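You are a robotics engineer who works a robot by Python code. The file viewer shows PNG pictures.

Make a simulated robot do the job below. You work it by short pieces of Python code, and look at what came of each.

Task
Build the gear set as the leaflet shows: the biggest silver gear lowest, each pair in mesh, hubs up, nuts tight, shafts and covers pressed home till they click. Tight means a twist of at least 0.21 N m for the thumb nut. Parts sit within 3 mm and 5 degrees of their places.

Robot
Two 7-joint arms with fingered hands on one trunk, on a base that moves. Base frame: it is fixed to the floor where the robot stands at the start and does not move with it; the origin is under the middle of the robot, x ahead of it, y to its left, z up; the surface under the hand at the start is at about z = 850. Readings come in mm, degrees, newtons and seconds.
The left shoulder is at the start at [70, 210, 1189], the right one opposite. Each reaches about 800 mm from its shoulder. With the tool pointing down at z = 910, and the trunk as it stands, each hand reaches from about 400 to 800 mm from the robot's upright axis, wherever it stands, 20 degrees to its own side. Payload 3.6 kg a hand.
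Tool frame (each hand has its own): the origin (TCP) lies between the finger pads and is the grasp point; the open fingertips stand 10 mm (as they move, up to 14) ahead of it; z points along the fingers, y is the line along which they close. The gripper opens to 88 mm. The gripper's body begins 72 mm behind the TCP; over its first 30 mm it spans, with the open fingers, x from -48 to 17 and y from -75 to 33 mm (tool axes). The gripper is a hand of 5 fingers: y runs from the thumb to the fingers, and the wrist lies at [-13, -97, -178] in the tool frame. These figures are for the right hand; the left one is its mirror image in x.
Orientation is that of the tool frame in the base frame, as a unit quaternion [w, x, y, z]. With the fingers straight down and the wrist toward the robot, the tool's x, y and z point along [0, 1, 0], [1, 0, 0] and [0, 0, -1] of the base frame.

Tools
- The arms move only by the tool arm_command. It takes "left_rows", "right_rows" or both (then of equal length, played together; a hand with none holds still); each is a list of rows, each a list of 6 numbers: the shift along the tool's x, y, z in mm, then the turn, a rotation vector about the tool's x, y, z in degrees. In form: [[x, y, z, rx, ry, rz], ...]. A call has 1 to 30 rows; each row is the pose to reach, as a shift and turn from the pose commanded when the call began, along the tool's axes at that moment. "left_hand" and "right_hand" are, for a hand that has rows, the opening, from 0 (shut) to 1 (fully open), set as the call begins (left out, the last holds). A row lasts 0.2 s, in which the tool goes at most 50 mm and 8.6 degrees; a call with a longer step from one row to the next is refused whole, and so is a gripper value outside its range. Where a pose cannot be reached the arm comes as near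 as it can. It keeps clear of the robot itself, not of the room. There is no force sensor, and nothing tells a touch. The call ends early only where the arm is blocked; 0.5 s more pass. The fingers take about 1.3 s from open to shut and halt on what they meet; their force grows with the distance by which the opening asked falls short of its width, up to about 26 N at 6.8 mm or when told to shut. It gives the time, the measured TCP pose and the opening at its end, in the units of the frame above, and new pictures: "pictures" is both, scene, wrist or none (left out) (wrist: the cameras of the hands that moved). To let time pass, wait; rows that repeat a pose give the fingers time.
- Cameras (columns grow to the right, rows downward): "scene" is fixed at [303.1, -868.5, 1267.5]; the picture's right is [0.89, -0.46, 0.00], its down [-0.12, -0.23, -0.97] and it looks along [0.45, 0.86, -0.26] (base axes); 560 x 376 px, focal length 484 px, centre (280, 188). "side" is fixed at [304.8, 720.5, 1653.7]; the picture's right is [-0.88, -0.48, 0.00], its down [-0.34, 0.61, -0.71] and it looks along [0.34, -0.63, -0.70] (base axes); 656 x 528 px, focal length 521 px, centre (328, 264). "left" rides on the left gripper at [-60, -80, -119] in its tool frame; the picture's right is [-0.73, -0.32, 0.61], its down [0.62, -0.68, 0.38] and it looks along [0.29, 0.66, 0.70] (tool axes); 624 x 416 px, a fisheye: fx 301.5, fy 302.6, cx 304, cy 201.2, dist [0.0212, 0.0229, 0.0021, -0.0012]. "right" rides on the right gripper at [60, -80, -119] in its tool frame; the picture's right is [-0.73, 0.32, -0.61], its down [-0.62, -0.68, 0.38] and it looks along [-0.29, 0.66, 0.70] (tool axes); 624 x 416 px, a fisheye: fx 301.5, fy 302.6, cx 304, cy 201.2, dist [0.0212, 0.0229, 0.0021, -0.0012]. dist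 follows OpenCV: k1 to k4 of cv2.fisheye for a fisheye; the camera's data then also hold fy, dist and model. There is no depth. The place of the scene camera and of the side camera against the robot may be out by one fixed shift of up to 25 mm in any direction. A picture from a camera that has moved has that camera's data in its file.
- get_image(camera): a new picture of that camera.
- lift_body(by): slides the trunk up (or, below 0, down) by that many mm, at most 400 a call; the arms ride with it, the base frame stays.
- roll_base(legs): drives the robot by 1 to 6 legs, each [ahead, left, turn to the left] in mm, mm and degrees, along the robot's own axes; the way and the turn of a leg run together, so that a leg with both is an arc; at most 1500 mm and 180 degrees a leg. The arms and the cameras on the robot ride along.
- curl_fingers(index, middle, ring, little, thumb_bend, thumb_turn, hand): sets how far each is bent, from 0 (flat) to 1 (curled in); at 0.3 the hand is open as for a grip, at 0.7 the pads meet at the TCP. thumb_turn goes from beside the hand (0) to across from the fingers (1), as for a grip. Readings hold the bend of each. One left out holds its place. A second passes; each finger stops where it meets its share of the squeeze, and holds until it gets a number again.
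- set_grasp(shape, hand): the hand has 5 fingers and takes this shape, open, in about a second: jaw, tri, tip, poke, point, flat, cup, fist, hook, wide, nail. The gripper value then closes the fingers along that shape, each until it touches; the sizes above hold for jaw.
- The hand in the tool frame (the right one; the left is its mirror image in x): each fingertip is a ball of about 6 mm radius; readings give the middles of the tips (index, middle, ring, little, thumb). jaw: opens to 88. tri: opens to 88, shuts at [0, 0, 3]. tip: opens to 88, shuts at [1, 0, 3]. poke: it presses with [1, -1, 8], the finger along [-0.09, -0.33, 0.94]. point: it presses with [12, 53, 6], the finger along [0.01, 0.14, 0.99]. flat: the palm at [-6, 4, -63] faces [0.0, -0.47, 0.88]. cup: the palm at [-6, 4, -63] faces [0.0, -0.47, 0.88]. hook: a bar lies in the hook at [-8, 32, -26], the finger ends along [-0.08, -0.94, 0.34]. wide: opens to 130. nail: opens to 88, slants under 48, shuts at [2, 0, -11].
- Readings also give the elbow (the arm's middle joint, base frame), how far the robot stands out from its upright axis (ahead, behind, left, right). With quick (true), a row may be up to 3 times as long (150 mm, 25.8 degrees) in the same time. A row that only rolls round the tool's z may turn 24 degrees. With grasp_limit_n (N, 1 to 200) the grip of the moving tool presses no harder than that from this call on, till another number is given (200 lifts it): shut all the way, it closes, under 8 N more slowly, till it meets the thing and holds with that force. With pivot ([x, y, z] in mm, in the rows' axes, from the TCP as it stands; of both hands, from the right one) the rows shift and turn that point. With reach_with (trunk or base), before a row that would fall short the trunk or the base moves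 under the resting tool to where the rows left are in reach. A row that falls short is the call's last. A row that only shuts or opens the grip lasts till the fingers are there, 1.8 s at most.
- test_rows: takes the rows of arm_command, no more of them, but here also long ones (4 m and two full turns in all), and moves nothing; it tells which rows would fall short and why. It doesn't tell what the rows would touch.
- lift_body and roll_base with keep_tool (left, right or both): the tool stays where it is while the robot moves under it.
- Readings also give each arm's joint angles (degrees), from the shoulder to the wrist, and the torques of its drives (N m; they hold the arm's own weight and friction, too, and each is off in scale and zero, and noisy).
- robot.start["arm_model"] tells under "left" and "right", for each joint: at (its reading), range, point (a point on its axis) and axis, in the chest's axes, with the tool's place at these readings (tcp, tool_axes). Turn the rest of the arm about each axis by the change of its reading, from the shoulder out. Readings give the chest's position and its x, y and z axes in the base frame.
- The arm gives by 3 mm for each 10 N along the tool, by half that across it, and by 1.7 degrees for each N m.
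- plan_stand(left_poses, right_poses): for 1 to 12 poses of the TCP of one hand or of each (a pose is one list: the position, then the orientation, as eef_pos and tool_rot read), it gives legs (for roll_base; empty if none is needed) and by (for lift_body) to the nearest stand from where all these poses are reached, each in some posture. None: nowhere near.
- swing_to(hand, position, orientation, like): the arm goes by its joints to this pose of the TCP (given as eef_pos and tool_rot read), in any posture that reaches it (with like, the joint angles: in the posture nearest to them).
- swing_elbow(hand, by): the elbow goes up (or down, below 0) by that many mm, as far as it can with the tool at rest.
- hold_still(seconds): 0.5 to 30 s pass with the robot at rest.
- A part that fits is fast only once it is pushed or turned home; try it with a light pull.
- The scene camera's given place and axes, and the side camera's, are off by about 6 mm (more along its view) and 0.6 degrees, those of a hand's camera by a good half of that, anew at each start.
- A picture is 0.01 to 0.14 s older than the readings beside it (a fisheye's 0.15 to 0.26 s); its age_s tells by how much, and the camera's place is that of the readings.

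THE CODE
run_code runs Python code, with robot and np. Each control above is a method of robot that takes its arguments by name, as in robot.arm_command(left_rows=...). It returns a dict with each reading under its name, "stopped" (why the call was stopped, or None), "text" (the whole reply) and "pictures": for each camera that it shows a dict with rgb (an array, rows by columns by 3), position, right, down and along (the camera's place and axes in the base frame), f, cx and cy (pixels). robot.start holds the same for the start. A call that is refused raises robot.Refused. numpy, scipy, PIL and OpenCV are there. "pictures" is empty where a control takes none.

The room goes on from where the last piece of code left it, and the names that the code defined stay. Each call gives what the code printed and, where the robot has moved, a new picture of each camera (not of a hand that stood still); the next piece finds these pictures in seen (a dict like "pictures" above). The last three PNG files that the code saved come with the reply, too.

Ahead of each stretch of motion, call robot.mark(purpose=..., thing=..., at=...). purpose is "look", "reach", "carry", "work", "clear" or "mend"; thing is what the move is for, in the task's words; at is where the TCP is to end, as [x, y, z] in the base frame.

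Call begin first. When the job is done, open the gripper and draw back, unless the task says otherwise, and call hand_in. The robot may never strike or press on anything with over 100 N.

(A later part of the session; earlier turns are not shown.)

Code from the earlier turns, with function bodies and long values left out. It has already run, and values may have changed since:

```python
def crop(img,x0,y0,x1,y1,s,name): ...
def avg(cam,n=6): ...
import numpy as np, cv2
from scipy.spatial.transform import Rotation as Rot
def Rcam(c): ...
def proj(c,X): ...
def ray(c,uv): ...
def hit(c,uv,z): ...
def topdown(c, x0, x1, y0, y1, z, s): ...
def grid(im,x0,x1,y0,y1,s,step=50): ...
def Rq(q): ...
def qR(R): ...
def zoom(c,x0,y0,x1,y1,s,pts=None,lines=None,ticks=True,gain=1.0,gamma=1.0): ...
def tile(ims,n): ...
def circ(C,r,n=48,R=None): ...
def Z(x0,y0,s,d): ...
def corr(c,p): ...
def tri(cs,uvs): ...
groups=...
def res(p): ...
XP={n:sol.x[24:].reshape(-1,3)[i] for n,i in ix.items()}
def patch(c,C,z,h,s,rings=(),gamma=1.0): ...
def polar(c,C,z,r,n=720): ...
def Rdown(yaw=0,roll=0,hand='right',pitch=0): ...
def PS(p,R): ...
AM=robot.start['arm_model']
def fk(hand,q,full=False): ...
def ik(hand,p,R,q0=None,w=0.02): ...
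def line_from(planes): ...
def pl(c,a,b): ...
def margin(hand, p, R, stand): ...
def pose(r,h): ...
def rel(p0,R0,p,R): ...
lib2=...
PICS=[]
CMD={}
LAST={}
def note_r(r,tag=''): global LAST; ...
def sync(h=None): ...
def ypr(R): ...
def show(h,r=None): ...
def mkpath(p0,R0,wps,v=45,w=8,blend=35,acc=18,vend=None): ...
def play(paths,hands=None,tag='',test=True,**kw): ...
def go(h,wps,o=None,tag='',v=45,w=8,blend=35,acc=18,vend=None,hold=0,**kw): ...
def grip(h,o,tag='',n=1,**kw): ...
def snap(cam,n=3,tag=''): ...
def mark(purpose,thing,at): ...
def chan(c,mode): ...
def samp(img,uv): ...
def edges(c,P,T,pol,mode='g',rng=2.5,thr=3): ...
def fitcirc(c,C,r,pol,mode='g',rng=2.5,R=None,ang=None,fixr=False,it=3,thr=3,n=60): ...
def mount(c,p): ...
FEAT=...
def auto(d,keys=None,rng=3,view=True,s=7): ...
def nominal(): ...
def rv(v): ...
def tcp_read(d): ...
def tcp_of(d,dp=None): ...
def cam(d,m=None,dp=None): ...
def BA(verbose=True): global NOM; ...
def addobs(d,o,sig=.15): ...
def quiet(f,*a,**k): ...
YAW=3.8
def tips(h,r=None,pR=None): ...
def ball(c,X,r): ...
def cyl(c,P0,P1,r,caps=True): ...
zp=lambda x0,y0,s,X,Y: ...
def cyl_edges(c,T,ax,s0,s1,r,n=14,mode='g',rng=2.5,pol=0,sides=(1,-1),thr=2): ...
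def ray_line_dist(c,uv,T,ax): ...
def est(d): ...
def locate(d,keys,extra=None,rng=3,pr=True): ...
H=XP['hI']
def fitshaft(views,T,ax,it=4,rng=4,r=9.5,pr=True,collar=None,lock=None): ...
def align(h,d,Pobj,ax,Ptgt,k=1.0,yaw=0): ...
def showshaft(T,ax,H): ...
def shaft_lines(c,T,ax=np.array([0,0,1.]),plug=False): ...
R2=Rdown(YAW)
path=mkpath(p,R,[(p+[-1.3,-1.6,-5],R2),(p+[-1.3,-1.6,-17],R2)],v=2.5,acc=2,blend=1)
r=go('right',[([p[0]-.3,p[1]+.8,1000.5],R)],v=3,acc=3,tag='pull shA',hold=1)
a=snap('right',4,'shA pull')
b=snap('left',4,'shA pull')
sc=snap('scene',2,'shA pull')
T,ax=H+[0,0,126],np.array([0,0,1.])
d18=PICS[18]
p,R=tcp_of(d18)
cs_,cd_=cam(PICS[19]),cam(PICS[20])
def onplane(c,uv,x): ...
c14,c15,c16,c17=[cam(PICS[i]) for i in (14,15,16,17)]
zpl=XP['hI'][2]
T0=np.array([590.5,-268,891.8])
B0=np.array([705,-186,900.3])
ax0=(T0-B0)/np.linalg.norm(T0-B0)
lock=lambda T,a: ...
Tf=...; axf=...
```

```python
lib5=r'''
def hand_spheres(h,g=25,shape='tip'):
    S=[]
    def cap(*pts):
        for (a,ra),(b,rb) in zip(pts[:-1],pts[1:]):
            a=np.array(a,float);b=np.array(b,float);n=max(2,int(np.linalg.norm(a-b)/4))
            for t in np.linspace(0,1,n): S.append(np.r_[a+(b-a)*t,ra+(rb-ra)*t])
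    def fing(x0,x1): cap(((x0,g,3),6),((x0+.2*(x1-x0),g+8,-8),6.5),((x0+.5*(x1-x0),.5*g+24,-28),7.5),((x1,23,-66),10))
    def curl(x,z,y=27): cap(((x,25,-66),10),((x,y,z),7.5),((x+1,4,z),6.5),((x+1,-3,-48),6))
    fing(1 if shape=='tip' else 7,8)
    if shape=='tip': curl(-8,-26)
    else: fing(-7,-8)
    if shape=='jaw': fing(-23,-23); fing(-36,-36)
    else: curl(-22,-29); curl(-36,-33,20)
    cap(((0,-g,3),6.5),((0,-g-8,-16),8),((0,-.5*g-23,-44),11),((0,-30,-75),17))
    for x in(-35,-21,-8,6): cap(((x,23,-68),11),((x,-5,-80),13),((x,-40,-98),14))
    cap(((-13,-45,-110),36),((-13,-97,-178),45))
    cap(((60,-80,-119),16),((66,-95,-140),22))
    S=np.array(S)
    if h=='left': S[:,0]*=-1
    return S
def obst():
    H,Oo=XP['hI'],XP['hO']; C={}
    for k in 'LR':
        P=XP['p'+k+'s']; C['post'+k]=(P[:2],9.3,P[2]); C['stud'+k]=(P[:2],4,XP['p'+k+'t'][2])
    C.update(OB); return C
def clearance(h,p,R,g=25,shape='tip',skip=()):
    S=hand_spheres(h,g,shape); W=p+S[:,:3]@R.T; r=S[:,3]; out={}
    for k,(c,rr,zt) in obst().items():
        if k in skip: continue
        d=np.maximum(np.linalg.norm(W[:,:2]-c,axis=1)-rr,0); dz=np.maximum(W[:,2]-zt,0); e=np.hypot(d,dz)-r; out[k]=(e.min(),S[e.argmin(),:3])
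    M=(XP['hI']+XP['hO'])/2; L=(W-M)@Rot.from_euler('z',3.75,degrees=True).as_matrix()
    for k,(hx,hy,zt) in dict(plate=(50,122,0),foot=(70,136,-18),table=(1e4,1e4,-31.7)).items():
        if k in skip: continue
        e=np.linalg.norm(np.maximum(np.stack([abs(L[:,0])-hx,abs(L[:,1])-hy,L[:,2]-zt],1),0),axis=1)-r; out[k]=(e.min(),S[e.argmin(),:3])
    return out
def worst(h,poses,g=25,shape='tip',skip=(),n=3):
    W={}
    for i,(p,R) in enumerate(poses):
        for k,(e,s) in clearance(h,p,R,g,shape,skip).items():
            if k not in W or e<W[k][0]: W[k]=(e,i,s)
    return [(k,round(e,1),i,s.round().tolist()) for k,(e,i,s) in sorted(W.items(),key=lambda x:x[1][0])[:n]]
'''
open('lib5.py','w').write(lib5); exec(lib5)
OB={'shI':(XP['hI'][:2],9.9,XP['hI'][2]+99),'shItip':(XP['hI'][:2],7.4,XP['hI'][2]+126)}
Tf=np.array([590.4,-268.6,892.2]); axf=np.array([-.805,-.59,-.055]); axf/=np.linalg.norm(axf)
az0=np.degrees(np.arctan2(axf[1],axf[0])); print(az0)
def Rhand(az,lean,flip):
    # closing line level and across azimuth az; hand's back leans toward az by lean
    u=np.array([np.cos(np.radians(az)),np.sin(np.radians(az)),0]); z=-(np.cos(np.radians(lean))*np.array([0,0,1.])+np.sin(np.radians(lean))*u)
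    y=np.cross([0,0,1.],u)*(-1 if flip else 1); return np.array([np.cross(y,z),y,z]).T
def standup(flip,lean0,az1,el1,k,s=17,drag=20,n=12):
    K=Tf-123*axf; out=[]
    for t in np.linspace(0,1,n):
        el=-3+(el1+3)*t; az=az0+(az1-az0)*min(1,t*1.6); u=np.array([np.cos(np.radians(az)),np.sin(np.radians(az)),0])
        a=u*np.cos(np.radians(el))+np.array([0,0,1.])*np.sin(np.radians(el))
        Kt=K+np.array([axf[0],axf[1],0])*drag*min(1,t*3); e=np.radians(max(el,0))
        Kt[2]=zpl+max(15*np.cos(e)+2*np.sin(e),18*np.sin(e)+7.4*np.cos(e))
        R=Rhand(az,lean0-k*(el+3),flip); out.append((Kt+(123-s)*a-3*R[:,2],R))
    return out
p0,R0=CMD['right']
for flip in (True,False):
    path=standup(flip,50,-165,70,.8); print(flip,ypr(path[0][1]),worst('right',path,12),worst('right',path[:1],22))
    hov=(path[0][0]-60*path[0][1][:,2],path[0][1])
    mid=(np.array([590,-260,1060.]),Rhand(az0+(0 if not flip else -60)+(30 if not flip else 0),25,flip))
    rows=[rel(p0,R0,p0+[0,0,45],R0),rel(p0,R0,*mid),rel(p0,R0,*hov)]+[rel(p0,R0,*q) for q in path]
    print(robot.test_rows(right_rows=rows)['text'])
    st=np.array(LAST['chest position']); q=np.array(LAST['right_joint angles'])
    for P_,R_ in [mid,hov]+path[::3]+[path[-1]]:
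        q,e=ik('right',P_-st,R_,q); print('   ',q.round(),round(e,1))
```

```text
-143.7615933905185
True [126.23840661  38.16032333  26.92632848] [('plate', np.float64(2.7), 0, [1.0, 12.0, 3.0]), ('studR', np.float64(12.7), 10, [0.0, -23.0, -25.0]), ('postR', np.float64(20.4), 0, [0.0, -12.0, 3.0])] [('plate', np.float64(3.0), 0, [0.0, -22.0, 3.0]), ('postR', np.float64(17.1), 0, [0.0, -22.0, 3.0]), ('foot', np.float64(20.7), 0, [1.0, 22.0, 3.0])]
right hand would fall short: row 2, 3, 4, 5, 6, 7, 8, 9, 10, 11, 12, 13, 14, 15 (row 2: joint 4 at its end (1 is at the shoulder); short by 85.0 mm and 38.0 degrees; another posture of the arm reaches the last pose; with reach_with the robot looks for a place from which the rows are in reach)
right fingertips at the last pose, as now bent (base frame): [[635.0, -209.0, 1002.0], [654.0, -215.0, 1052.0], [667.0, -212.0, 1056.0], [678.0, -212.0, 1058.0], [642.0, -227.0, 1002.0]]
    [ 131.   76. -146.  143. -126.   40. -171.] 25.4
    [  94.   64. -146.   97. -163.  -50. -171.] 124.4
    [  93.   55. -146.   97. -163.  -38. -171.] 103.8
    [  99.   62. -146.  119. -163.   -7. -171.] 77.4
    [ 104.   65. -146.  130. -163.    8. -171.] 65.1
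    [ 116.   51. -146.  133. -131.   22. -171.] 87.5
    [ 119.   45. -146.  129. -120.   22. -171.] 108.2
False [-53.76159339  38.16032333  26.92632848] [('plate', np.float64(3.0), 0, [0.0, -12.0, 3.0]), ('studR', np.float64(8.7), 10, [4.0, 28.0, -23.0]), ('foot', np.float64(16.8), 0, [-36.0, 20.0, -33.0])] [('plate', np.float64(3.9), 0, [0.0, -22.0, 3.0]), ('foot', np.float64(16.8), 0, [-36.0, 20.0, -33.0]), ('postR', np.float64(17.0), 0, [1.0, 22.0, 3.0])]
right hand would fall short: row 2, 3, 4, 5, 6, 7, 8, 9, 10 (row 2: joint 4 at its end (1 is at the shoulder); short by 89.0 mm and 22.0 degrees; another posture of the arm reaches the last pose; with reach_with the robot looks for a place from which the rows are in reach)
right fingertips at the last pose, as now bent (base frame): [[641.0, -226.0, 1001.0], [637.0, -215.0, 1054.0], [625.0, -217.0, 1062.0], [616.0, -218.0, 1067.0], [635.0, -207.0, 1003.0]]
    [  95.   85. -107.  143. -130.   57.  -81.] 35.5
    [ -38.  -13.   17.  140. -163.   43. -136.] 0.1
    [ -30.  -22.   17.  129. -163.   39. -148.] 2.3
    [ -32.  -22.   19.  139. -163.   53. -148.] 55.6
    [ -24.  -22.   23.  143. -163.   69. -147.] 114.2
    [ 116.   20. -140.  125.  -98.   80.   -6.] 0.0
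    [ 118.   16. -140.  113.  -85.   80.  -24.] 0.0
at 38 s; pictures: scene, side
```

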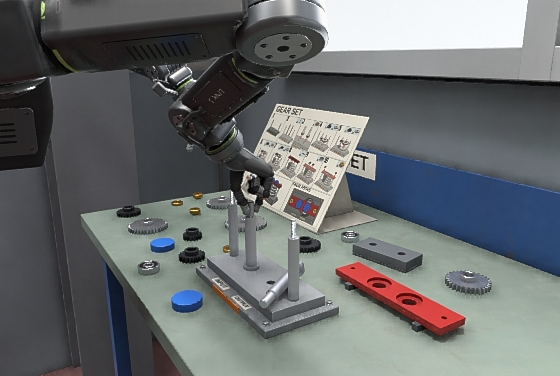

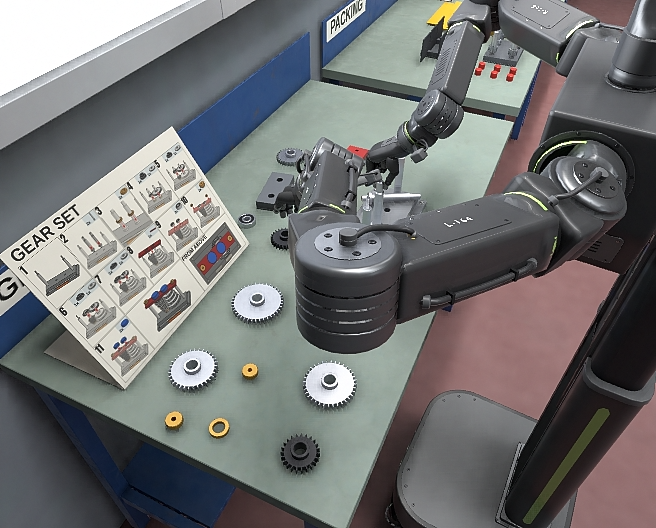

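```python
st=np.array(LAST['chest position'])
def ikseq(h,poses,q=None,st=None,pr=True):
    st=np.array(LAST['chest position']) if st is None else st
    q=np.array(LAST[h+'_joint angles']) if q is None else q; rg=np.array(AM[h]['range']); out=[]
    for P_,R_ in poses:
        q,e=ik(h,P_-st,R_,q); t,T,Pp,A=fk(h,q,True); out.append(q)
        if pr: print('   ',P_.round(),q.round(),'err',round(e,1),'margin',np.minimum(q-rg[:,0],rg[:,1]-q).min().round(),'elbow',(Pp[3]+st).round(),'wrist',(Pp[5]+st).round())
    return out
for lean0 in (50,35):
    path=standup(False,lean0,-165,70,.75); print(worst('left',path,12),worst('left',path[:1],22))
    hov=(path[0][0]-60*path[0][1][:,2],path[0][1])
    mid=(np.array([560,-120,1060.]),Rhand(az0+10,20,False))
    ikseq('left',[mid,hov]+path[::3]+[path[-1],(np.array([642,-193,1025.]),Rhand(-150,-20,False)),(np.array([642,-193,997.]),Rdown(-40))])
```

```text
[('plate', np.float64(2.7), 0, [-1.0, 12.0, 3.0]), ('studR', np.float64(9.5), 9, [22.0, 27.0, -29.0]), ('postR', np.float64(20.5), 10, [-2.0, 16.0, -2.0])] [('plate', np.float64(2.7), 0, [-1.0, 22.0, 3.0]), ('postR', np.float64(18.3), 0, [-1.0, 22.0, 3.0]), ('foot', np.float64(20.7), 0, [-1.0, 22.0, 3.0])]
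    [ 560. -120. 1060.] [ 108.    1. -109.  128.   53.  -80.   86.] err 0.0 margin 1.0 elbow [ 579.  147. 1355.] wrist [ 456.  -88. 1231.]
    [ 565. -287.  934.] [  66.  -22. -113.   84.   13.  -80.   47.] err 49.2 margin 1.0 elbow [ 529.   31. 1148.] wrist [ 445. -237. 1065.]
    [ 602. -260.  895.] [  62.  -22. -116.   76.   10.  -80.   48.] err 26.8 margin 1.0 elbow [ 520.   31. 1130.] wrist [ 463. -235. 1023.]
    [ 584. -252.  932.] [  71.  -16. -111.   92.   20.  -80.   51.] err 0.0 margin 1.0 elbow [ 551.   58. 1166.] wrist [ 459. -208. 1085.]
    [ 592. -234.  967.] [  76.   -3. -103.  102.   34.  -64.   41.] err 0.0 margin 17.0 elbow [ 577.  125. 1189.] wrist [ 515. -157. 1138.]
    [ 617. -223.  994.] [ 77.   4. -94.  97.  57. -54.  25.] err 0.0 margin 27.0 elbow [ 583.  161. 1197.] wrist [ 588. -130. 1172.]
    [ 639. -217. 1006.] [ 75.   5. -89.  89.  73. -53.  11.] err 0.0 margin 28.0 elbow [ 581.  170. 1190.] wrist [ 640. -116. 1182.]
    [ 642. -193. 1025.] [ 72.  12. -84.  93.  77. -52.  25.] err 0.0 margin 29.0 elbow [ 576.  208. 1180.] wrist [ 657.  -73. 1188.]
    [ 642. -193.  997.] [ 71.   6. -89. 101.  40. -72.  60.] err 0.0 margin 9.0 elbow [ 575.  172. 1172.] wrist [ 576. -121. 1175.]
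[('plate', np.float64(2.9), 0, [-1.0, 12.0, 3.0]), ('studR', np.float64(7.5), 8, [22.0, 27.0, -34.0]), ('postR', np.float64(8.1), 0, [36.0, 20.0, -33.0])] [('plate', np.float64(2.9), 0, [-1.0, 22.0, 3.0]), ('postR', np.float64(8.1), 0, [36.0, 20.0, -33.0]), ('studR', np.float64(13.4), 0, [36.0, 20.0, -33.0])]
    [ 560. -120. 1060.] [ 108.    1. -109.  128.   53.  -80.   86.] err 0.0 margin 1.0 elbow [ 579.  147. 1355.] wrist [ 456.  -88. 1231.]
    [ 575. -280.  945.] [  74.  -22. -111.   87.   27.  -80.   57.] err 17.2 margin 1.0 elbow [ 544.   30. 1185.] wrist [ 458. -236. 1100.]
    [ 603. -260.  895.] [  67.  -22. -115.   79.   21.  -79.   57.] err 0.0 margin 1.0 elbow [ 532.   31. 1152.] wrist [ 472. -236. 1048.]
    [ 585. -252.  932.] [  72.  -10. -107.   94.   29.  -68.   52.] err 0.0 margin 13.0 elbow [ 564.   89. 1172.] wrist [ 497. -188. 1103.]
    [ 592. -234.  967.] [  76.    1. -100.   98.   49.  -53.   35.] err 0.0 margin 24.0 elbow [ 580.  146. 1190.] wrist [ 560. -142. 1145.]
    [ 618. -223.  994.] [ 73.   5. -89.  90.  76. -51.  12.] err 0.0 margin 28.0 elbow [ 578.  169. 1180.] wrist [ 634. -118. 1167.]
    [ 639. -217. 1005.] [ 70.   5. -82.  80.  90. -56.  -1.] err 0.0 margin 25.0 elbow [ 574.  167. 1168.] wrist [ 684. -105. 1169.]
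    [ 642. -193. 1025.] [ 70.  12. -81.  93.  76. -54.  24.] err 0.0 margin 27.0 elbow [ 573.  207. 1171.] wrist [ 657.  -73. 1188.]
    [ 642. -193.  997.] [ 69.   6. -88. 101.  39. -73.  58.] err 0.0 margin 8.0 elbow [ 572.  171. 1163.] wrist [ 576. -121. 1175.]
at 38 s; pictures: none, as the robot has not moved
```

```python
def test_at(h,poses,shift,other=None):
    shift=np.array(shift,float); a={h+'_rows':[rel(*CMD[h],P-shift,R) for P,R in poses]}
    if other is not None:
        o='left' if h=='right' else 'right'; a[o+'_rows']=[rel(*CMD[o],other[0]-shift,other[1])]*len(poses)
    return robot.test_rows(**a)['text'].split('\n')[0][:230]
p0,R0=CMD['right']
for shift in [(-80,0,0),(-110,0,0),(-80,-80,0),(-110,-80,0),(-80,60,0)]:
  for h,flip,lean0 in [('right',False,45),('right',True,45),('left',False,40)]:
    path=standup(flip,lean0,-165,70,.7)
    hov=(path[0][0]-30*path[0][1][:,2]+[0,0,15],path[0][1])
    mid=(np.array([570,-240,1040.]),Rhand(az0+(-60 if flip else 25),15,flip))
    end=[(np.array([642,-193,1025.]),Rhand(-200 if flip else -135 if h=='right' else -150,-15,flip))]
    poses=[mid,hov]+path+end
    other=(np.array([620,150,1060.]),Rdown(-20)) if h=='right' else (np.array([640,-480,1060.]),Rdown(20))
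    qs=np.array(ikseq(h,poses,st=st+shift,pr=False)); rg=np.array(AM[h]['range'])
    print(shift,h,flip,'margin',np.minimum(qs-rg[:,0],rg[:,1]-qs).min(0).round(),test_at(h,poses,shift,other))
```

```text
(-80, 0, 0) right False margin [ 53.  34.   1.   4.   1.   1. 113.] right hand would fall short: row 2, 3, 4, 5 (row 2: joint 5 at its end (1 is at the shoulder); short by 64.0 mm and 22.0 degrees; another posture of the arm reaches the last pose; with reach_with the robot looks for a place from w
(-80, 0, 0) right True margin [43. 54.  1. 13.  1.  9.  1.] right hand would fall short: row 1, 2, 3, 4, 5, 6, 7, 8, 9, 10, 11, 12, 13, 14, 15 (row 1: joint 3, 7 at its end (1 is at the shoulder); short by 6.0 mm and 3.0 degrees; another posture of the arm reaches the last pose; with reach
(-80, 0, 0) left False margin [71.  1. 39. 58. 77.  4. 93.] left hand would fall short: row 2 (row 2: the arm would meet the robot's body; short by 17.0 mm and 5.0 degrees; another posture of the arm reaches the last pose; with reach_with the robot looks for a place from which the rows are
(-110, 0, 0) right False margin [ 55.  33.   1.  11.   1.   1. 107.] right hand would fall short: row 2, 3, 4, 5 (row 2: joint 5 at its end (1 is at the shoulder); short by 56.0 mm and 20.0 degrees; another posture of the arm reaches the last pose; with reach_with the robot looks for a place from w
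(-110, 0, 0) right True margin [44. 48.  1. 18.  1.  1.  1.] right hand would fall short: row 1, 2, 3, 4, 5, 6, 7, 8, 9, 10, 11, 12, 13, 14, 15 (row 1: joint 3, 7 at its end (1 is at the shoulder); short by 9.0 mm and 4.0 degrees; another posture of the arm reaches the last pose; with reach
(-110, 0, 0) left False margin [71.  1. 38. 47. 77.  8. 98.] left hand would fall short: row 2, 3 (row 2: the arm would meet the robot's body; short by 12.0 mm and 3.0 degrees; another posture of the arm reaches the last pose; with reach_with the robot looks for a place from which the rows 
(-80, -80, 0) right False margin [ 54.  21.   1.   7.   1.   1. 113.] right hand would fall short: row 2, 3, 4, 5 (row 2: joint 3, 5, 6 at its end (1 is at the shoulder); short by 35.0 mm and 12.0 degrees; another posture of the arm reaches the last pose; with reach_with the robot looks for a place 
(-80, -80, 0) right True margin [43. 48.  1. 13.  1. 30.  1.] right hand would fall short: row 2, 3, 4, 5, 6, 7, 8, 9, 10, 11, 12, 13, 14, 15 (row 2: joint 3, 5, 7 at its end (1 is at the shoulder); short by 32.0 mm and 19.0 degrees; another posture of the arm reaches the last pose; with rea
(-80, -80, 0) left False margin [ 53.   4.   1.  40. 109.   5.  51.] every row is in reach
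(-110, -80, 0) right False margin [ 56.  19.   1.  13.   1.   1. 107.] right hand would fall short: row 2, 3 (row 2: joint 3, 5 at its end (1 is at the shoulder); short by 25.0 mm and 8.0 degrees; another posture of the arm reaches the last pose; with reach_with the robot looks for a place from which
(-110, -80, 0) right True margin [44. 44.  1. 20.  1. 22.  1.] right hand would fall short: row 2, 3, 4, 5, 6, 7, 8, 9, 10, 11, 12, 13, 14, 15 (row 2: joint 3, 5, 7 at its end (1 is at the shoulder); short by 27.0 mm and 15.0 degrees; another posture of the arm reaches the last pose; with rea
(-110, -80, 0) left False margin [64.  5. 13. 45. 44.  8. 94.] every row is in reach
(-80, 60, 0) right False margin [52.  1.  4.  6.  1.  1. 13.] right hand would fall short: row 2, 3, 4, 5, 6, 7 (row 2: joint 5 at its end (1 is at the shoulder); short by 65.0 mm and 23.0 degrees; another posture of the arm reaches the last pose; with reach_with the robot looks for a place 
(-80, 60, 0) right True margin [43. 58.  1. 11.  1.  1.  1.] right hand would fall short: row 1, 2, 3, 4, 5, 6, 7, 8, 9, 10, 11, 12, 13, 14, 15 (row 1: joint 3, 7 at its end (1 is at the shoulder); short by 32.0 mm and 11.0 degrees; another posture of the arm reaches the last pose; with rea
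(-80, 60, 0) left False margin [ 85.   1.  51.  42.  94.   1. 104.] left hand would fall short: row 1, 2, 3, 4, 5 (row 1: joint 2, 6 at its end (1 is at the shoulder); short by 13.0 mm and 1.0 degrees; another posture of the arm reaches the last pose; with reach_with the robot looks for a place fr
at 38 s; pictures: scene, side
```

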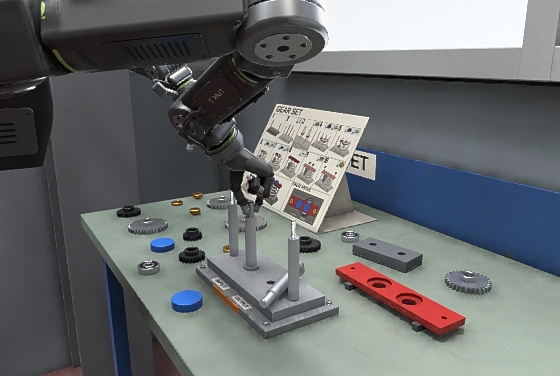

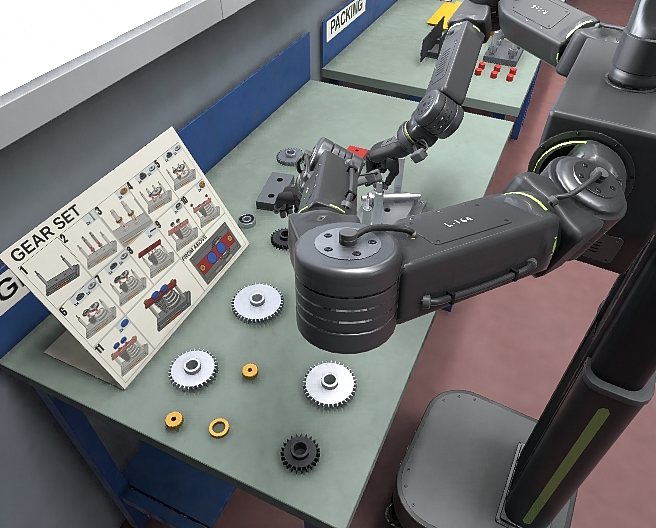

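```python
OB.update({'shO':(XP['hO'][:2],9.9,XP['hO'][2]+99),'shOtip':(XP['hO'][:2],7.4,XP['hO'][2]+126)})
def Rl(h,yaw,lean):  # index side up by lean
    return Rot.from_euler('z',yaw,degrees=True).as_matrix()@Rdown(0)@Rot.from_euler('y',(-1 if h=='right' else 1)*-lean,degrees=True).as_matrix()
print(Rl('left',0,30).round(2),Rl('right',0,30).round(2))
st2=st+[-80,-80,0]; rg=np.array(AM['left']['range'])
for lean in (28,34,40):
  for yaw in (-80,-65,-50,-35,-20,20,35,50,65):
    R=Rl('left',yaw,lean); s=''
    for k in('hI','hO'):
        poses=[(XP[k]+[0,0,z]-3*R[:,2],R) for z in (150,100,60,26,11)]
        qs=np.array(ikseq('left',poses,st=st2,pr=False))
        s+=f" {k} {[(a,float(b)) for a,b,_,_ in worst('left',poses[1:],27,n=2,skip=('plate',))]} marg {np.minimum(qs-rg[:,0],rg[:,1]-qs).min().round()}"
    print(lean,yaw,s)
```

```text
[[ 0.    1.    0.  ]
 [ 0.87  0.   -0.5 ]
 [-0.5   0.   -0.87]] [[ 0.    1.    0.  ]
 [ 0.87  0.    0.5 ]
 [ 0.5   0.   -0.87]]
28 -80  hI [('studL', -0.6), ('shI', 3.8)] marg 8.0 hO [('shO', 3.8), ('shItip', 5.2)] marg 9.0
28 -65  hI [('postL', -1.5), ('studL', 3.7)] marg 22.0 hO [('shI', -1.4), ('shItip', 0.5)] marg 24.0
28 -50  hI [('postL', -19.7), ('studL', -14.4)] marg 37.0 hO [('shI', -19.2), ('shItip', -17.7)] marg 38.0
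28 -35  hI [('postL', -35.4), ('studL', -30.2)] marg 39.0 hO [('shItip', -33.5), ('shI', -30.3)] marg 39.0
28 -20  hI [('postL', -28.3), ('studL', -23.0)] marg 35.0 hO [('shI', -27.1), ('shItip', -26.6)] marg 42.0
28 20  hI [('postL', -11.7), ('studL', -11.3)] marg 6.0 hO [('shI', -11.7), ('shItip', -11.7)] marg 3.0
28 35  hI [('postL', -6.9), ('studL', -1.6)] marg 1.0 hO [('shI', -7.7), ('shItip', -5.2)] marg 1.0
28 50  hI [('shI', 3.8), ('shItip', 6.3)] marg 1.0 hO [('shO', 3.8), ('shI', 5.9)] marg 1.0
28 65  hI [('shI', 3.8), ('shItip', 6.3)] marg 1.0 hO [('shO', 3.8), ('shOtip', 6.3)] marg 1.0
34 -80  hI [('studL', 0.6), ('shI', 6.0)] marg 3.0 hO [('shItip', 5.1), ('shO', 6.0)] marg 3.0
34 -65  hI [('studL', 1.7), ('shI', 6.0)] marg 18.0 hO [('shItip', 5.6), ('shO', 6.0)] marg 20.0
34 -50  hI [('postL', -11.0), ('studL', -5.7)] marg 34.0 hO [('studL', -12.1), ('shI', -11.5)] marg 36.0
34 -35  hI [('postL', -26.1), ('studL', -20.8)] marg 45.0 hO [('studL', -35.1), ('shI', -26.6)] marg 44.0
34 -20  hI [('postL', -25.7), ('studL', -20.4)] marg 36.0 hO [('shI', -26.5), ('shItip', -24.0)] marg 42.0
34 20  hI [('postL', -11.7), ('studL', -11.3)] marg 9.0 hO [('shI', -11.7), ('shItip', -11.7)] marg 5.0
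34 35  hI [('postL', -7.4), ('studL', -2.1)] marg 1.0 hO [('shI', -8.1), ('shItip', -5.6)] marg 1.0
34 50  hI [('shI', 6.0), ('postL', 6.7)] marg 1.0 hO [('shO', 6.0), ('shI', 6.0)] marg 1.0
34 65  hI [('shI', 6.0), ('shItip', 8.5)] marg 1.0 hO [('shO', 6.0), ('shOtip', 8.5)] marg 1.0
40 -80  hI [('shI', 7.9), ('studL', 8.8)] marg 1.0 hO [('shO', 7.9), ('shItip', 9.8)] marg 1.0
40 -65  hI [('studL', -0.2), ('shI', 7.9)] marg 14.0 hO [('shItip', 3.2), ('shO', 7.9)] marg 16.0
40 -50  hI [('postL', -2.8), ('studL', 2.5)] marg 30.0 hO [('studL', -4.1), ('shI', -3.2)] marg 33.0
40 -35  hI [('postL', -17.5), ('studL', -12.2)] marg 48.0 hO [('studL', -39.9), ('postL', -27.0)] marg 45.0
40 -20  hI [('postL', -20.3), ('studL', -15.0)] marg 38.0 hO [('shI', -21.0), ('postL', -18.8)] marg 43.0
40 20  hI [('postL', -11.7), ('studL', -10.9)] marg 13.0 hO [('shI', -11.7), ('shItip', -11.7)] marg 8.0
40 35  hI [('postL', -7.7), ('studL', -2.4)] marg 1.0 hO [('shI', -8.4), ('shItip', -5.9)] marg 1.0
40 50  hI [('postL', 6.5), ('shI', 7.9)] marg 1.0 hO [('shI', 5.9), ('shO', 7.9)] marg 1.0
40 65  hI [('shI', 7.9), ('shItip', 10.4)] marg 1.0 hO [('shO', 7.9), ('shOtip', 10.4)] marg 1.0
at 38 s; pictures: none, as the robot has not moved
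```

```python
for h in ('left','right'):
 for lean in (30,38,46,54):
  for yaw in ((-85,-78,-72,-66,-60,45,55) if h=='left' else (-55,-45,60,70,80)):
    R=Rl(h,yaw,lean); s=''
    for k in('hI','hO'):
        zs=np.arange(110,10,-3); es=[min(v[0] for kk,v in clearance(h,XP[k]+[0,0,z]-3*R[:,2],R,27,skip=('plate',)).items() if kk not in ('sh'+k[1],'sh'+k[1]+'tip')) for z in zs]
        s+=f" {k}: clear at 66/46/26/11: {[round(float(np.min(np.array(es)[zs>=z]))) for z in (66,46,26,11)]}"
    q=np.array(ikseq(h,[(XP['hO']+[0,0,z],R) for z in (150,26)]+[(XP['hI']+[0,0,z],R) for z in (150,26)],st=st2,pr=False))
    print(h,lean,yaw,s,'table',round(clearance(h,np.array([600,200,852+7.])-3*R[:,2],R,27,skip=('plate',))['table'][0],1),'marg',np.minimum(q-rg[:,0],rg[:,1]-q).min().round())
```

```text
left 30 -85  hI: clear at 66/46/26/11: [18, 18, 14, 0] hO: clear at 66/46/26/11: [18, 18, 18, 5] table 0.6 marg 1.0
left 30 -78  hI: clear at 66/46/26/11: [15, 15, 13, -1] hO: clear at 66/46/26/11: [15, 15, 15, 5] table 0.6 marg 8.0
left 30 -72  hI: clear at 66/46/26/11: [12, 12, 12, 1] hO: clear at 66/46/26/11: [12, 11, 11, 6] table 0.6 marg 13.0
left 30 -66  hI: clear at 66/46/26/11: [9, 8, 5, 3] hO: clear at 66/46/26/11: [10, 7, 5, 2] table 0.6 marg 19.0
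left 30 -60  hI: clear at 66/46/26/11: [8, 1, -2, -5] hO: clear at 66/46/26/11: [8, 0, -3, -5] table 0.6 marg 25.0
left 30 45  hI: clear at 66/46/26/11: [3, 2, 2, 2] hO: clear at 66/46/26/11: [3, 1, 1, 1] table 0.6 marg 1.0
left 30 55  hI: clear at 66/46/26/11: [11, 11, 11, 11] hO: clear at 66/46/26/11: [10, 10, 10, 10] table 0.6 marg 1.0
left 38 -85  hI: clear at 66/46/26/11: [19, 19, 19, 10] hO: clear at 66/46/26/11: [19, 19, 19, 11] table 0.6 marg 1.0
left 38 -78  hI: clear at 66/46/26/11: [16, 16, 15, 4] hO: clear at 66/46/26/11: [16, 16, 16, 6] table 0.6 marg 1.0
left 38 -72  hI: clear at 66/46/26/11: [13, 13, 13, 0] hO: clear at 66/46/26/11: [13, 12, 12, 4] table 0.6 marg 7.0
left 38 -66  hI: clear at 66/46/26/11: [9, 9, 9, -1] hO: clear at 66/46/26/11: [9, 9, 9, 3] table 0.6 marg 13.0
left 38 -60  hI: clear at 66/46/26/11: [6, 6, 6, 1] hO: clear at 66/46/26/11: [7, 6, 6, 5] table 0.6 marg 20.0
left 38 45  hI: clear at 66/46/26/11: [2, 2, 2, 2] hO: clear at 66/46/26/11: [2, 2, 2, 2] table 0.6 marg 1.0
left 38 55  hI: clear at 66/46/26/11: [11, 11, 11, 11] hO: clear at 66/46/26/11: [10, 10, 10, 10] table 0.6 marg 1.0
left 46 -85  hI: clear at 66/46/26/11: [20, 20, 20, 20] hO: clear at 66/46/26/11: [19, 19, 19, 19] table -1.2 marg 1.0
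left 46 -78  hI: clear at 66/46/26/11: [17, 17, 17, 17] hO: clear at 66/46/26/11: [16, 16, 16, 16] table -1.2 marg 1.0
left 46 -72  hI: clear at 66/46/26/11: [14, 14, 14, 12] hO: clear at 66/46/26/11: [13, 13, 13, 11] table -1.2 marg 1.0
left 46 -66  hI: clear at 66/46/26/11: [10, 10, 10, 7] hO: clear at 66/46/26/11: [10, 10, 10, 7] table -1.2 marg 8.0
left 46 -60  hI: clear at 66/46/26/11: [6, 6, 6, 4] hO: clear at 66/46/26/11: [6, 6, 6, 4] table -1.2 marg 14.0
left 46 45  hI: clear at 66/46/26/11: [2, 2, 2, 2] hO: clear at 66/46/26/11: [2, 1, 1, 1] table -1.2 marg 1.0
left 46 55  hI: clear at 66/46/26/11: [9, 9, 9, 9] hO: clear at 66/46/26/11: [10, 9, 9, 9] table -1.2 marg 1.0
left 54 -85  hI: clear at 66/46/26/11: [20, 20, 20, 14] hO: clear at 66/46/26/11: [20, 20, 20, 14] table -7.5 marg 1.0
left 54 -78  hI: clear at 66/46/26/11: [17, 17, 17, 14] hO: clear at 66/46/26/11: [17, 17, 17, 14] table -7.5 marg 1.0
left 54 -72  hI: clear at 66/46/26/11: [15, 15, 15, 14] hO: clear at 66/46/26/11: [14, 14, 14, 14] table -7.5 marg 1.0
left 54 -66  hI: clear at 66/46/26/11: [11, 11, 11, 11] hO: clear at 66/46/26/11: [10, 10, 10, 10] table -7.5 marg 1.0
left 54 -60  hI: clear at 66/46/26/11: [7, 7, 7, 7] hO: clear at 66/46/26/11: [6, 6, 6, 6] table -7.5 marg 7.0
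left 54 45  hI: clear at 66/46/26/11: [2, 2, 2, 2] hO: clear at 66/46/26/11: [2, 2, 2, 2] table -7.5 marg 1.0
left 54 55  hI: clear at 66/46/26/11: [7, 7, 7, 7] hO: clear at 66/46/26/11: [7, 7, 7, 7] table -7.5 marg 1.0
right 30 -55  hI: clear at 66/46/26/11: [15, 15, 15, 15] hO: clear at 66/46/26/11: [15, 15, 15, 15] table 0.6 marg 1.0
right 30 -45  hI: clear at 66/46/26/11: [8, 8, 8, 8] hO: clear at 66/46/26/11: [8, 8, 8, 8] table 0.6 marg 1.0
right 30 60  hI: clear at 66/46/26/11: [4, -9, -12, -14] hO: clear at 66/46/26/11: [2, -8, -10, -14] table 0.6 marg 1.0
right 30 70  hI: clear at 66/46/26/11: [9, 3, 1, -2] hO: clear at 66/46/26/11: [8, 4, 1, -1] table 0.6 marg 1.0
right 30 80  hI: clear at 66/46/26/11: [12, 11, 11, 6] hO: clear at 66/46/26/11: [12, 12, 12, 1] table 0.6 marg 1.0
right 38 -55  hI: clear at 66/46/26/11: [13, 12, 12, 12] hO: clear at 66/46/26/11: [13, 13, 13, 13] table 0.6 marg 1.0
right 38 -45  hI: clear at 66/46/26/11: [8, 8, 8, 8] hO: clear at 66/46/26/11: [8, 8, 8, 8] table 0.6 marg 1.0
right 38 60  hI: clear at 66/46/26/11: [4, 0, -2, -3] hO: clear at 66/46/26/11: [3, 1, -2, -2] table 0.6 marg 1.0
right 38 70  hI: clear at 66/46/26/11: [8, 7, 7, 4] hO: clear at 66/46/26/11: [7, 7, 7, 0] table 0.6 marg 1.0
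right 38 80  hI: clear at 66/46/26/11: [13, 13, 13, 4] hO: clear at 66/46/26/11: [13, 13, 13, 1] table 0.6 marg 1.0
right 46 -55  hI: clear at 66/46/26/11: [10, 10, 10, 10] hO: clear at 66/46/26/11: [10, 10, 10, 10] table -1.2 marg 1.0
right 46 -45  hI: clear at 66/46/26/11: [8, 8, 8, 8] hO: clear at 66/46/26/11: [8, 8, 8, 8] table -1.2 marg 1.0
right 46 60  hI: clear at 66/46/26/11: [2, 1, 1, 1] hO: clear at 66/46/26/11: [1, 1, 1, 1] table -1.2 marg 1.0
right 46 70  hI: clear at 66/46/26/11: [7, 7, 7, 5] hO: clear at 66/46/26/11: [8, 8, 8, 5] table -1.2 marg 1.0
right 46 80  hI: clear at 66/46/26/11: [14, 14, 14, 12] hO: clear at 66/46/26/11: [14, 14, 14, 13] table -1.2 marg 1.0
right 54 -55  hI: clear at 66/46/26/11: [9, 9, 9, 9] hO: clear at 66/46/26/11: [9, 9, 9, 9] table -7.5 marg 1.0
right 54 -45  hI: clear at 66/46/26/11: [6, 6, 6, 6] hO: clear at 66/46/26/11: [6, 6, 6, 6] table -7.5 marg 1.0
right 54 60  hI: clear at 66/46/26/11: [1, 1, 1, 1] hO: clear at 66/46/26/11: [1, 1, 1, 1] table -7.5 marg 1.0
right 54 70  hI: clear at 66/46/26/11: [8, 8, 8, 8] hO: clear at 66/46/26/11: [8, 8, 8, 8] table -7.5 marg 1.0
right 54 80  hI: clear at 66/46/26/11: [14, 14, 14, 14] hO: clear at 66/46/26/11: [14, 14, 14, 14] table -7.5 marg 1.0
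at 38 s; pictures: none, as the robot has not moved
```

```python
mark('clear','shaft',[785,-345,1120])
p,R=CMD['right']
r=grip('right',0.42,'release shA',grasp_limit_n=12)
r=go('right',[(p+[0,0,55],None),([785,-345,1120],Rdown(50))],tag='clear shA')
mark('mend','shaft',[603,-260,895])
r=note_r(robot.roll_base(legs=[[-85,-75,0]]),'roll'); sync(); show('left'); show('right'); print(r['robot x, y, heading'],r['chest position'])
r=note_r(robot.set_grasp(shape='tip',hand='left'),'tip'); print(r['left_fingertips'])
a=snap('right',4,'park2'); b=snap('left',4,'park2'); sc=snap('scene',2,'park2')
oa,im=auto(a,['hO','brL','brR','boL','boR','B4','bea2','cov1']); im.save('a.png')
ob,im=auto(b,['hO','brL','brR','boL','boR','B4','bea2','cov1','ring1','S1','B1','B2','bea1','cov2']); im.save('b.png')
```

```text
right t=39.6 pos [ 637.6 -123.   999.5] ypr [ 3.89 -0.08 -0.08] gap 36.0 | meas-cmd [-1.2  0.8 -1. ] rot [-0.08  0.08  0.09]
   q [100.9, 35.2, -121.9, 132.5, -140.2, 72.3, -72.0] tq [11.46, 0.21, 4.84, 0.48, -0.4, 0.16, -0.01] stopped None
NOT RUN: right hand would fall short: row 7, 8, 9 (row 7: joint 7 at its end (1 is at the shoulder); short by 29.0 mm and 5.0 degrees; another posture of the arm reaches the last pose; with reach_with the robot looks for a place from which the rows are in reach)
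right fingertips at the last pose, as now bent (base frame): [[800.0, -326.0, 1116.0], [789.0, -352.0, 1159.0], [797.0, -363.0, 1166.0], [804.0, -370.0, 1171.0], [769.0, -364.0, 1116.0]]
left t=41.8 pos [ 577.8   56.6 1061.9] ypr [-30.     0.06  -0.1 ] gap 87.5 | meas-cmd [0. 0. 0.] rot [0. 0. 0.]
   q [108.6, 64.4, -117.3, 130.9, 61.7, -48.4, 48.1] tq [8.67, -2.84, 5.9, 0.21, -0.28, 0.3, 0.01] stopped None
right t=41.8 pos [ 553.7 -197.8 1000.8] ypr [3.73 0.   0.  ] gap 36.2 | meas-cmd [0. 0. 0.] rot [0. 0. 0.]
   q [101.0, 35.2, -121.9, 132.6, -140.3, 72.4, -72.0] tq [11.52, 0.48, 4.61, 0.26, -0.37, 0.1, -0.05] stopped None
[128.9, -116.1, -0.7] [131.2, -112.8, 1269.8]
[[0.0, 49.2, 2.3], [6.9, -2.9, -37.7], [21.4, -6.3, -43.6], [31.4, -6.5, -46.8], [-0.4, -49.9, 1.9]]
hO d [-0.1 -0.2] r 7.7 rms 0.14 share 1.0 
brL d [-0.6 -0.4] r 4.15 rms 0.12 share 1.0 
brR d [  1.8 -18.1] r 23.78 rms 0.2 share 0.22 BAD
boL d [-0.1  0.1] r 11.0 rms 0.23 share 0.57 
B4 d [-0.7 -0.5] r 9.55 rms 0.11 share 1.0 
bea2 d [-1.1 -0.6] r 17.19 rms 0.15 share 0.93 
cov1 d [ 0.1 -0.4] r 25.08 rms 0.16 share 1.0 
hO d [1.2 0.6] r 7.54 rms 0.12 share 1.0 
brL d [0.4 0.9] r 4.2 rms 0.1 share 1.0 
brR d [1.1 2. ] r 4.34 rms 0.09 share 1.0 
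boL d [0.6 1.4] r 11.37 rms 0.13 share 1.0 
boR d [1.  1.4] r 11.19 rms 0.14 share 1.0 
B4 d [0.1 0.2] r 9.15 rms 0.17 share 1.0 
bea2 d [-0.1  0.2] r 17.16 rms 0.22 share 0.68 
cov1 d [1.4 0.3] r 25.26 rms 0.25 share 0.95 
ring1 d [0.4 0. ] r 9.97 rms 0.14 share 1.0 
B1 d [0.3 0.2] r 9.84 rms 0.21 share 0.6 
B2 d [ 0.4 -0.1] r 10.62 rms 0.15 share 0.98 
bea1 d [ 1.1 -0.1] r 17.66 rms 0.14 share 1.0 
cov2 d [ 0.4 -0.5] r 25.27 rms 0.24 share 0.93
at 43 s; pictures: scene, right, left, side, a.png, b.png
```

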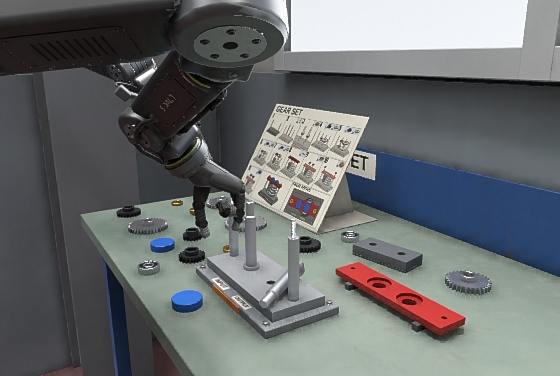

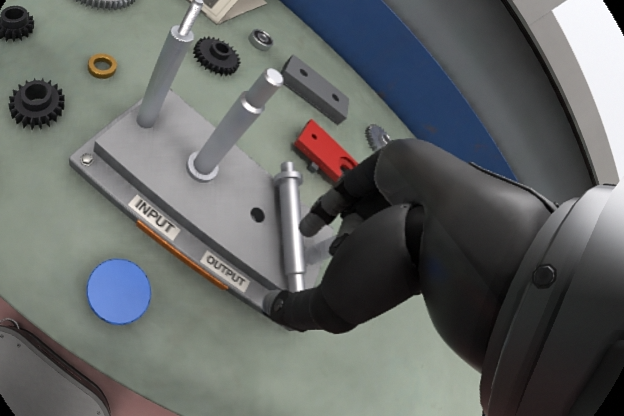

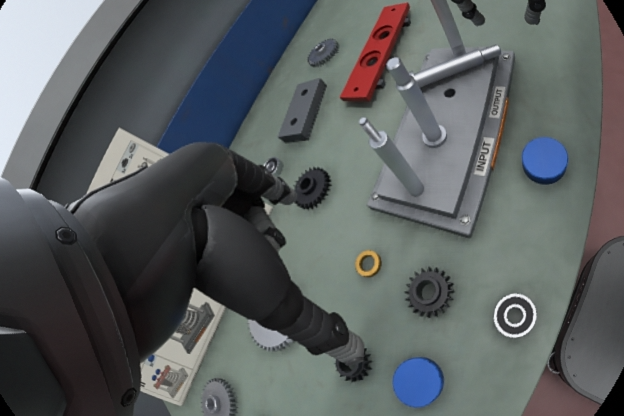

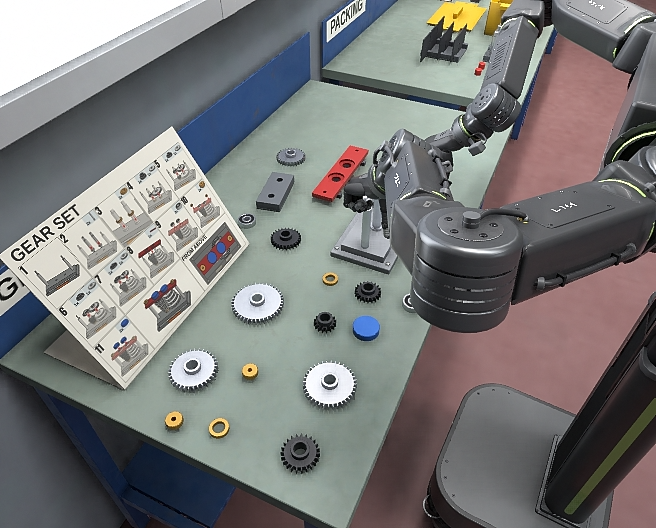

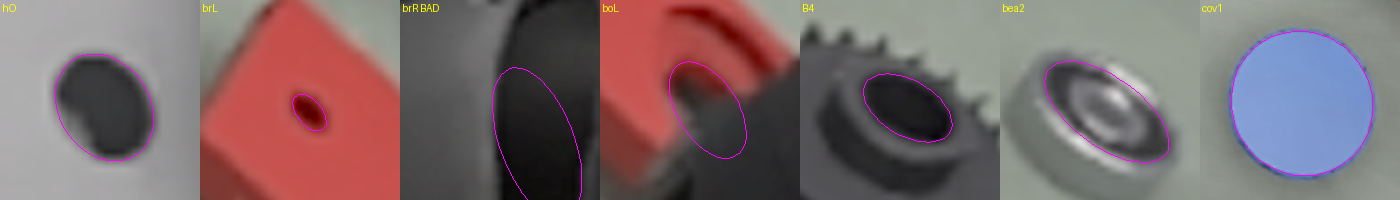

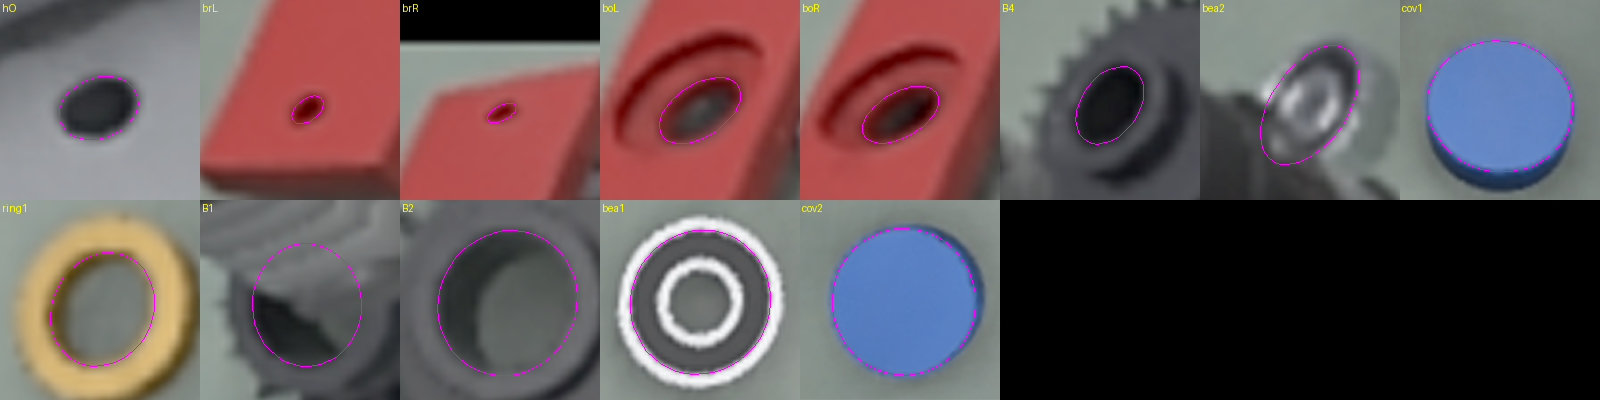

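```python
lib2=lib2.replace("print('NOT RUN:',t); return None","raise RuntimeError('NOT RUN: '+t)").replace("print('STOPPED',r['stopped']); break","show(list(paths)[0]); raise RuntimeError('STOPPED '+str(r['stopped']))")
src=lib2[lib2.index('def play'):lib2.index('def go(')]; exec(src)
addobs(a,{k:v for k,v in oa.items() if k in('hO','brL','B4','cov1')}); addobs(b,{k:v for k,v in ob.items() if k not in('bea2','B1')})
ca=cam(a)
# holes of the empty rack as further marks
for k,s in(('rkA','shA'),('rkB','shB')): XP[k]=XP[s]-[0,0,126]; FEAT[k]=(7.7,1,'g')
groups.append(['rkA','rkB'])
for d in PICS:
    if d['id']>=26 and d['cam']in('left','right','scene') and d['tag'] in('shA over hI','park2'):
        o,im=auto(d,['rkA','rkB']); addobs(d,{**d.get('o',{}),**o},.2)
BA(); print(XP['rkA'],XP['rkB'],XP['shA']-XP['rkA'],XP['shB']-XP['rkB'])
ca,cb,cs=cam(a),cam(b),cam(sc); H=XP['hI']
T,ax=fitshaft([(cb,32,105,9.85,(1,-1)),(cs,34,112,9.85,(1,-1)),(ca,40,100,9.85,(1,-1))],H+[0,0,126],[0,0,1.],rng=2.5,collar=ca)
fa=fitcirc(ca,T,6,-1,'g',4); fb=fitcirc(cb,T,6,0,'g',3); print(fa['C'],fa['r'],fa['share'],fb['C'],fb['r'],fb['share'],tri([ca,cb],[fa['uv'],fb['uv']])-H)
showshaft(H+[0,0,126],np.array([0,0,1.]),H)
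```

```text
rkA d [-0.  0.] r 7.91 rms 0.13 share 1.0 
rkB d [ 0.4 -0.2] r 7.96 rms 0.13 share 1.0 
rkA d [-0.   0.2] r 7.8 rms 0.12 share 1.0 
rkB d [0.2 0.4] r 7.5 rms 0.09 share 1.0 
rkA d [-0.3 -2.2] r 7.93 rms 0.11 share 1.0 
rkB d [-0.2 -1.5] r 7.62 rms 0.13 share 1.0 
rkA d [-1.1 -0.7] r 7.89 rms 0.11 share 1.0 
rkB d [-0.6 -0.3] r 7.58 rms 0.09 share 1.0 
rkA d [-0.5  0.4] r 7.55 rms 0.14 share 1.0 
rkB d [0.  1.2] r 7.58 rms 0.13 share 1.0 
rkA d [-0.2 -2.1] r 7.91 rms 0.11 share 1.0 
rkB d [-0.2 -1.5] r 7.59 rms 0.12 share 1.0 
BA rms 0.66 569 4
right mount shift (tool) [-1.21  1.13  1.31] rot [-0.01  0.13  0.08] sd [1.23 0.97 1.34 0.05 0.05 0.05]
left mount shift (tool) [-1.26  0.25 -1.63] rot [ 0.04 -0.01  0.05] sd [1.22 0.98 1.33 0.05 0.06 0.05]
28 left shA over hI [ 0.03 -0.1   0.01 -0.01 -0.    0.04]
43 right park2 [-0.08  0.3   0.02  0.04 -0.01 -0.01]
44 left park2 [-0.55  0.13  0.52 -0.01  0.01 -0.11]
hI [ 637.81 -123.3   883.17] [0.7  0.73 1.8 ] hO [ 642.36 -193.26  883.16]
  outlier 2 side B2 [0.3 0.9]
[ 920.50573872 -119.58453671  873.34719271] [ 938.70896261 -187.04736423  873.36852745] [ -0.84787073   0.39669882 126.8138937 ] [ -0.92287716   0.22298474 126.75319284]
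shaft top [ 637.82 -123.24 1010.37] tilt deg [-0.1   0.01] end [ 638.07 -123.28  869.37] n [40, 40, 40] bias [0.07 0.06 0.04] rms 0.6
[ 638.45773564 -123.35982612 1010.36896382] 6.122655980465769 0.8666666666666667 [ 638.38250125 -123.19071363 1010.36896382] 6.241614007144204 0.6833333333333333 [ 7.23293416e-01 -3.68953152e-02  1.27101625e+02]
at 43 s; pictures: a.png, b.png
```

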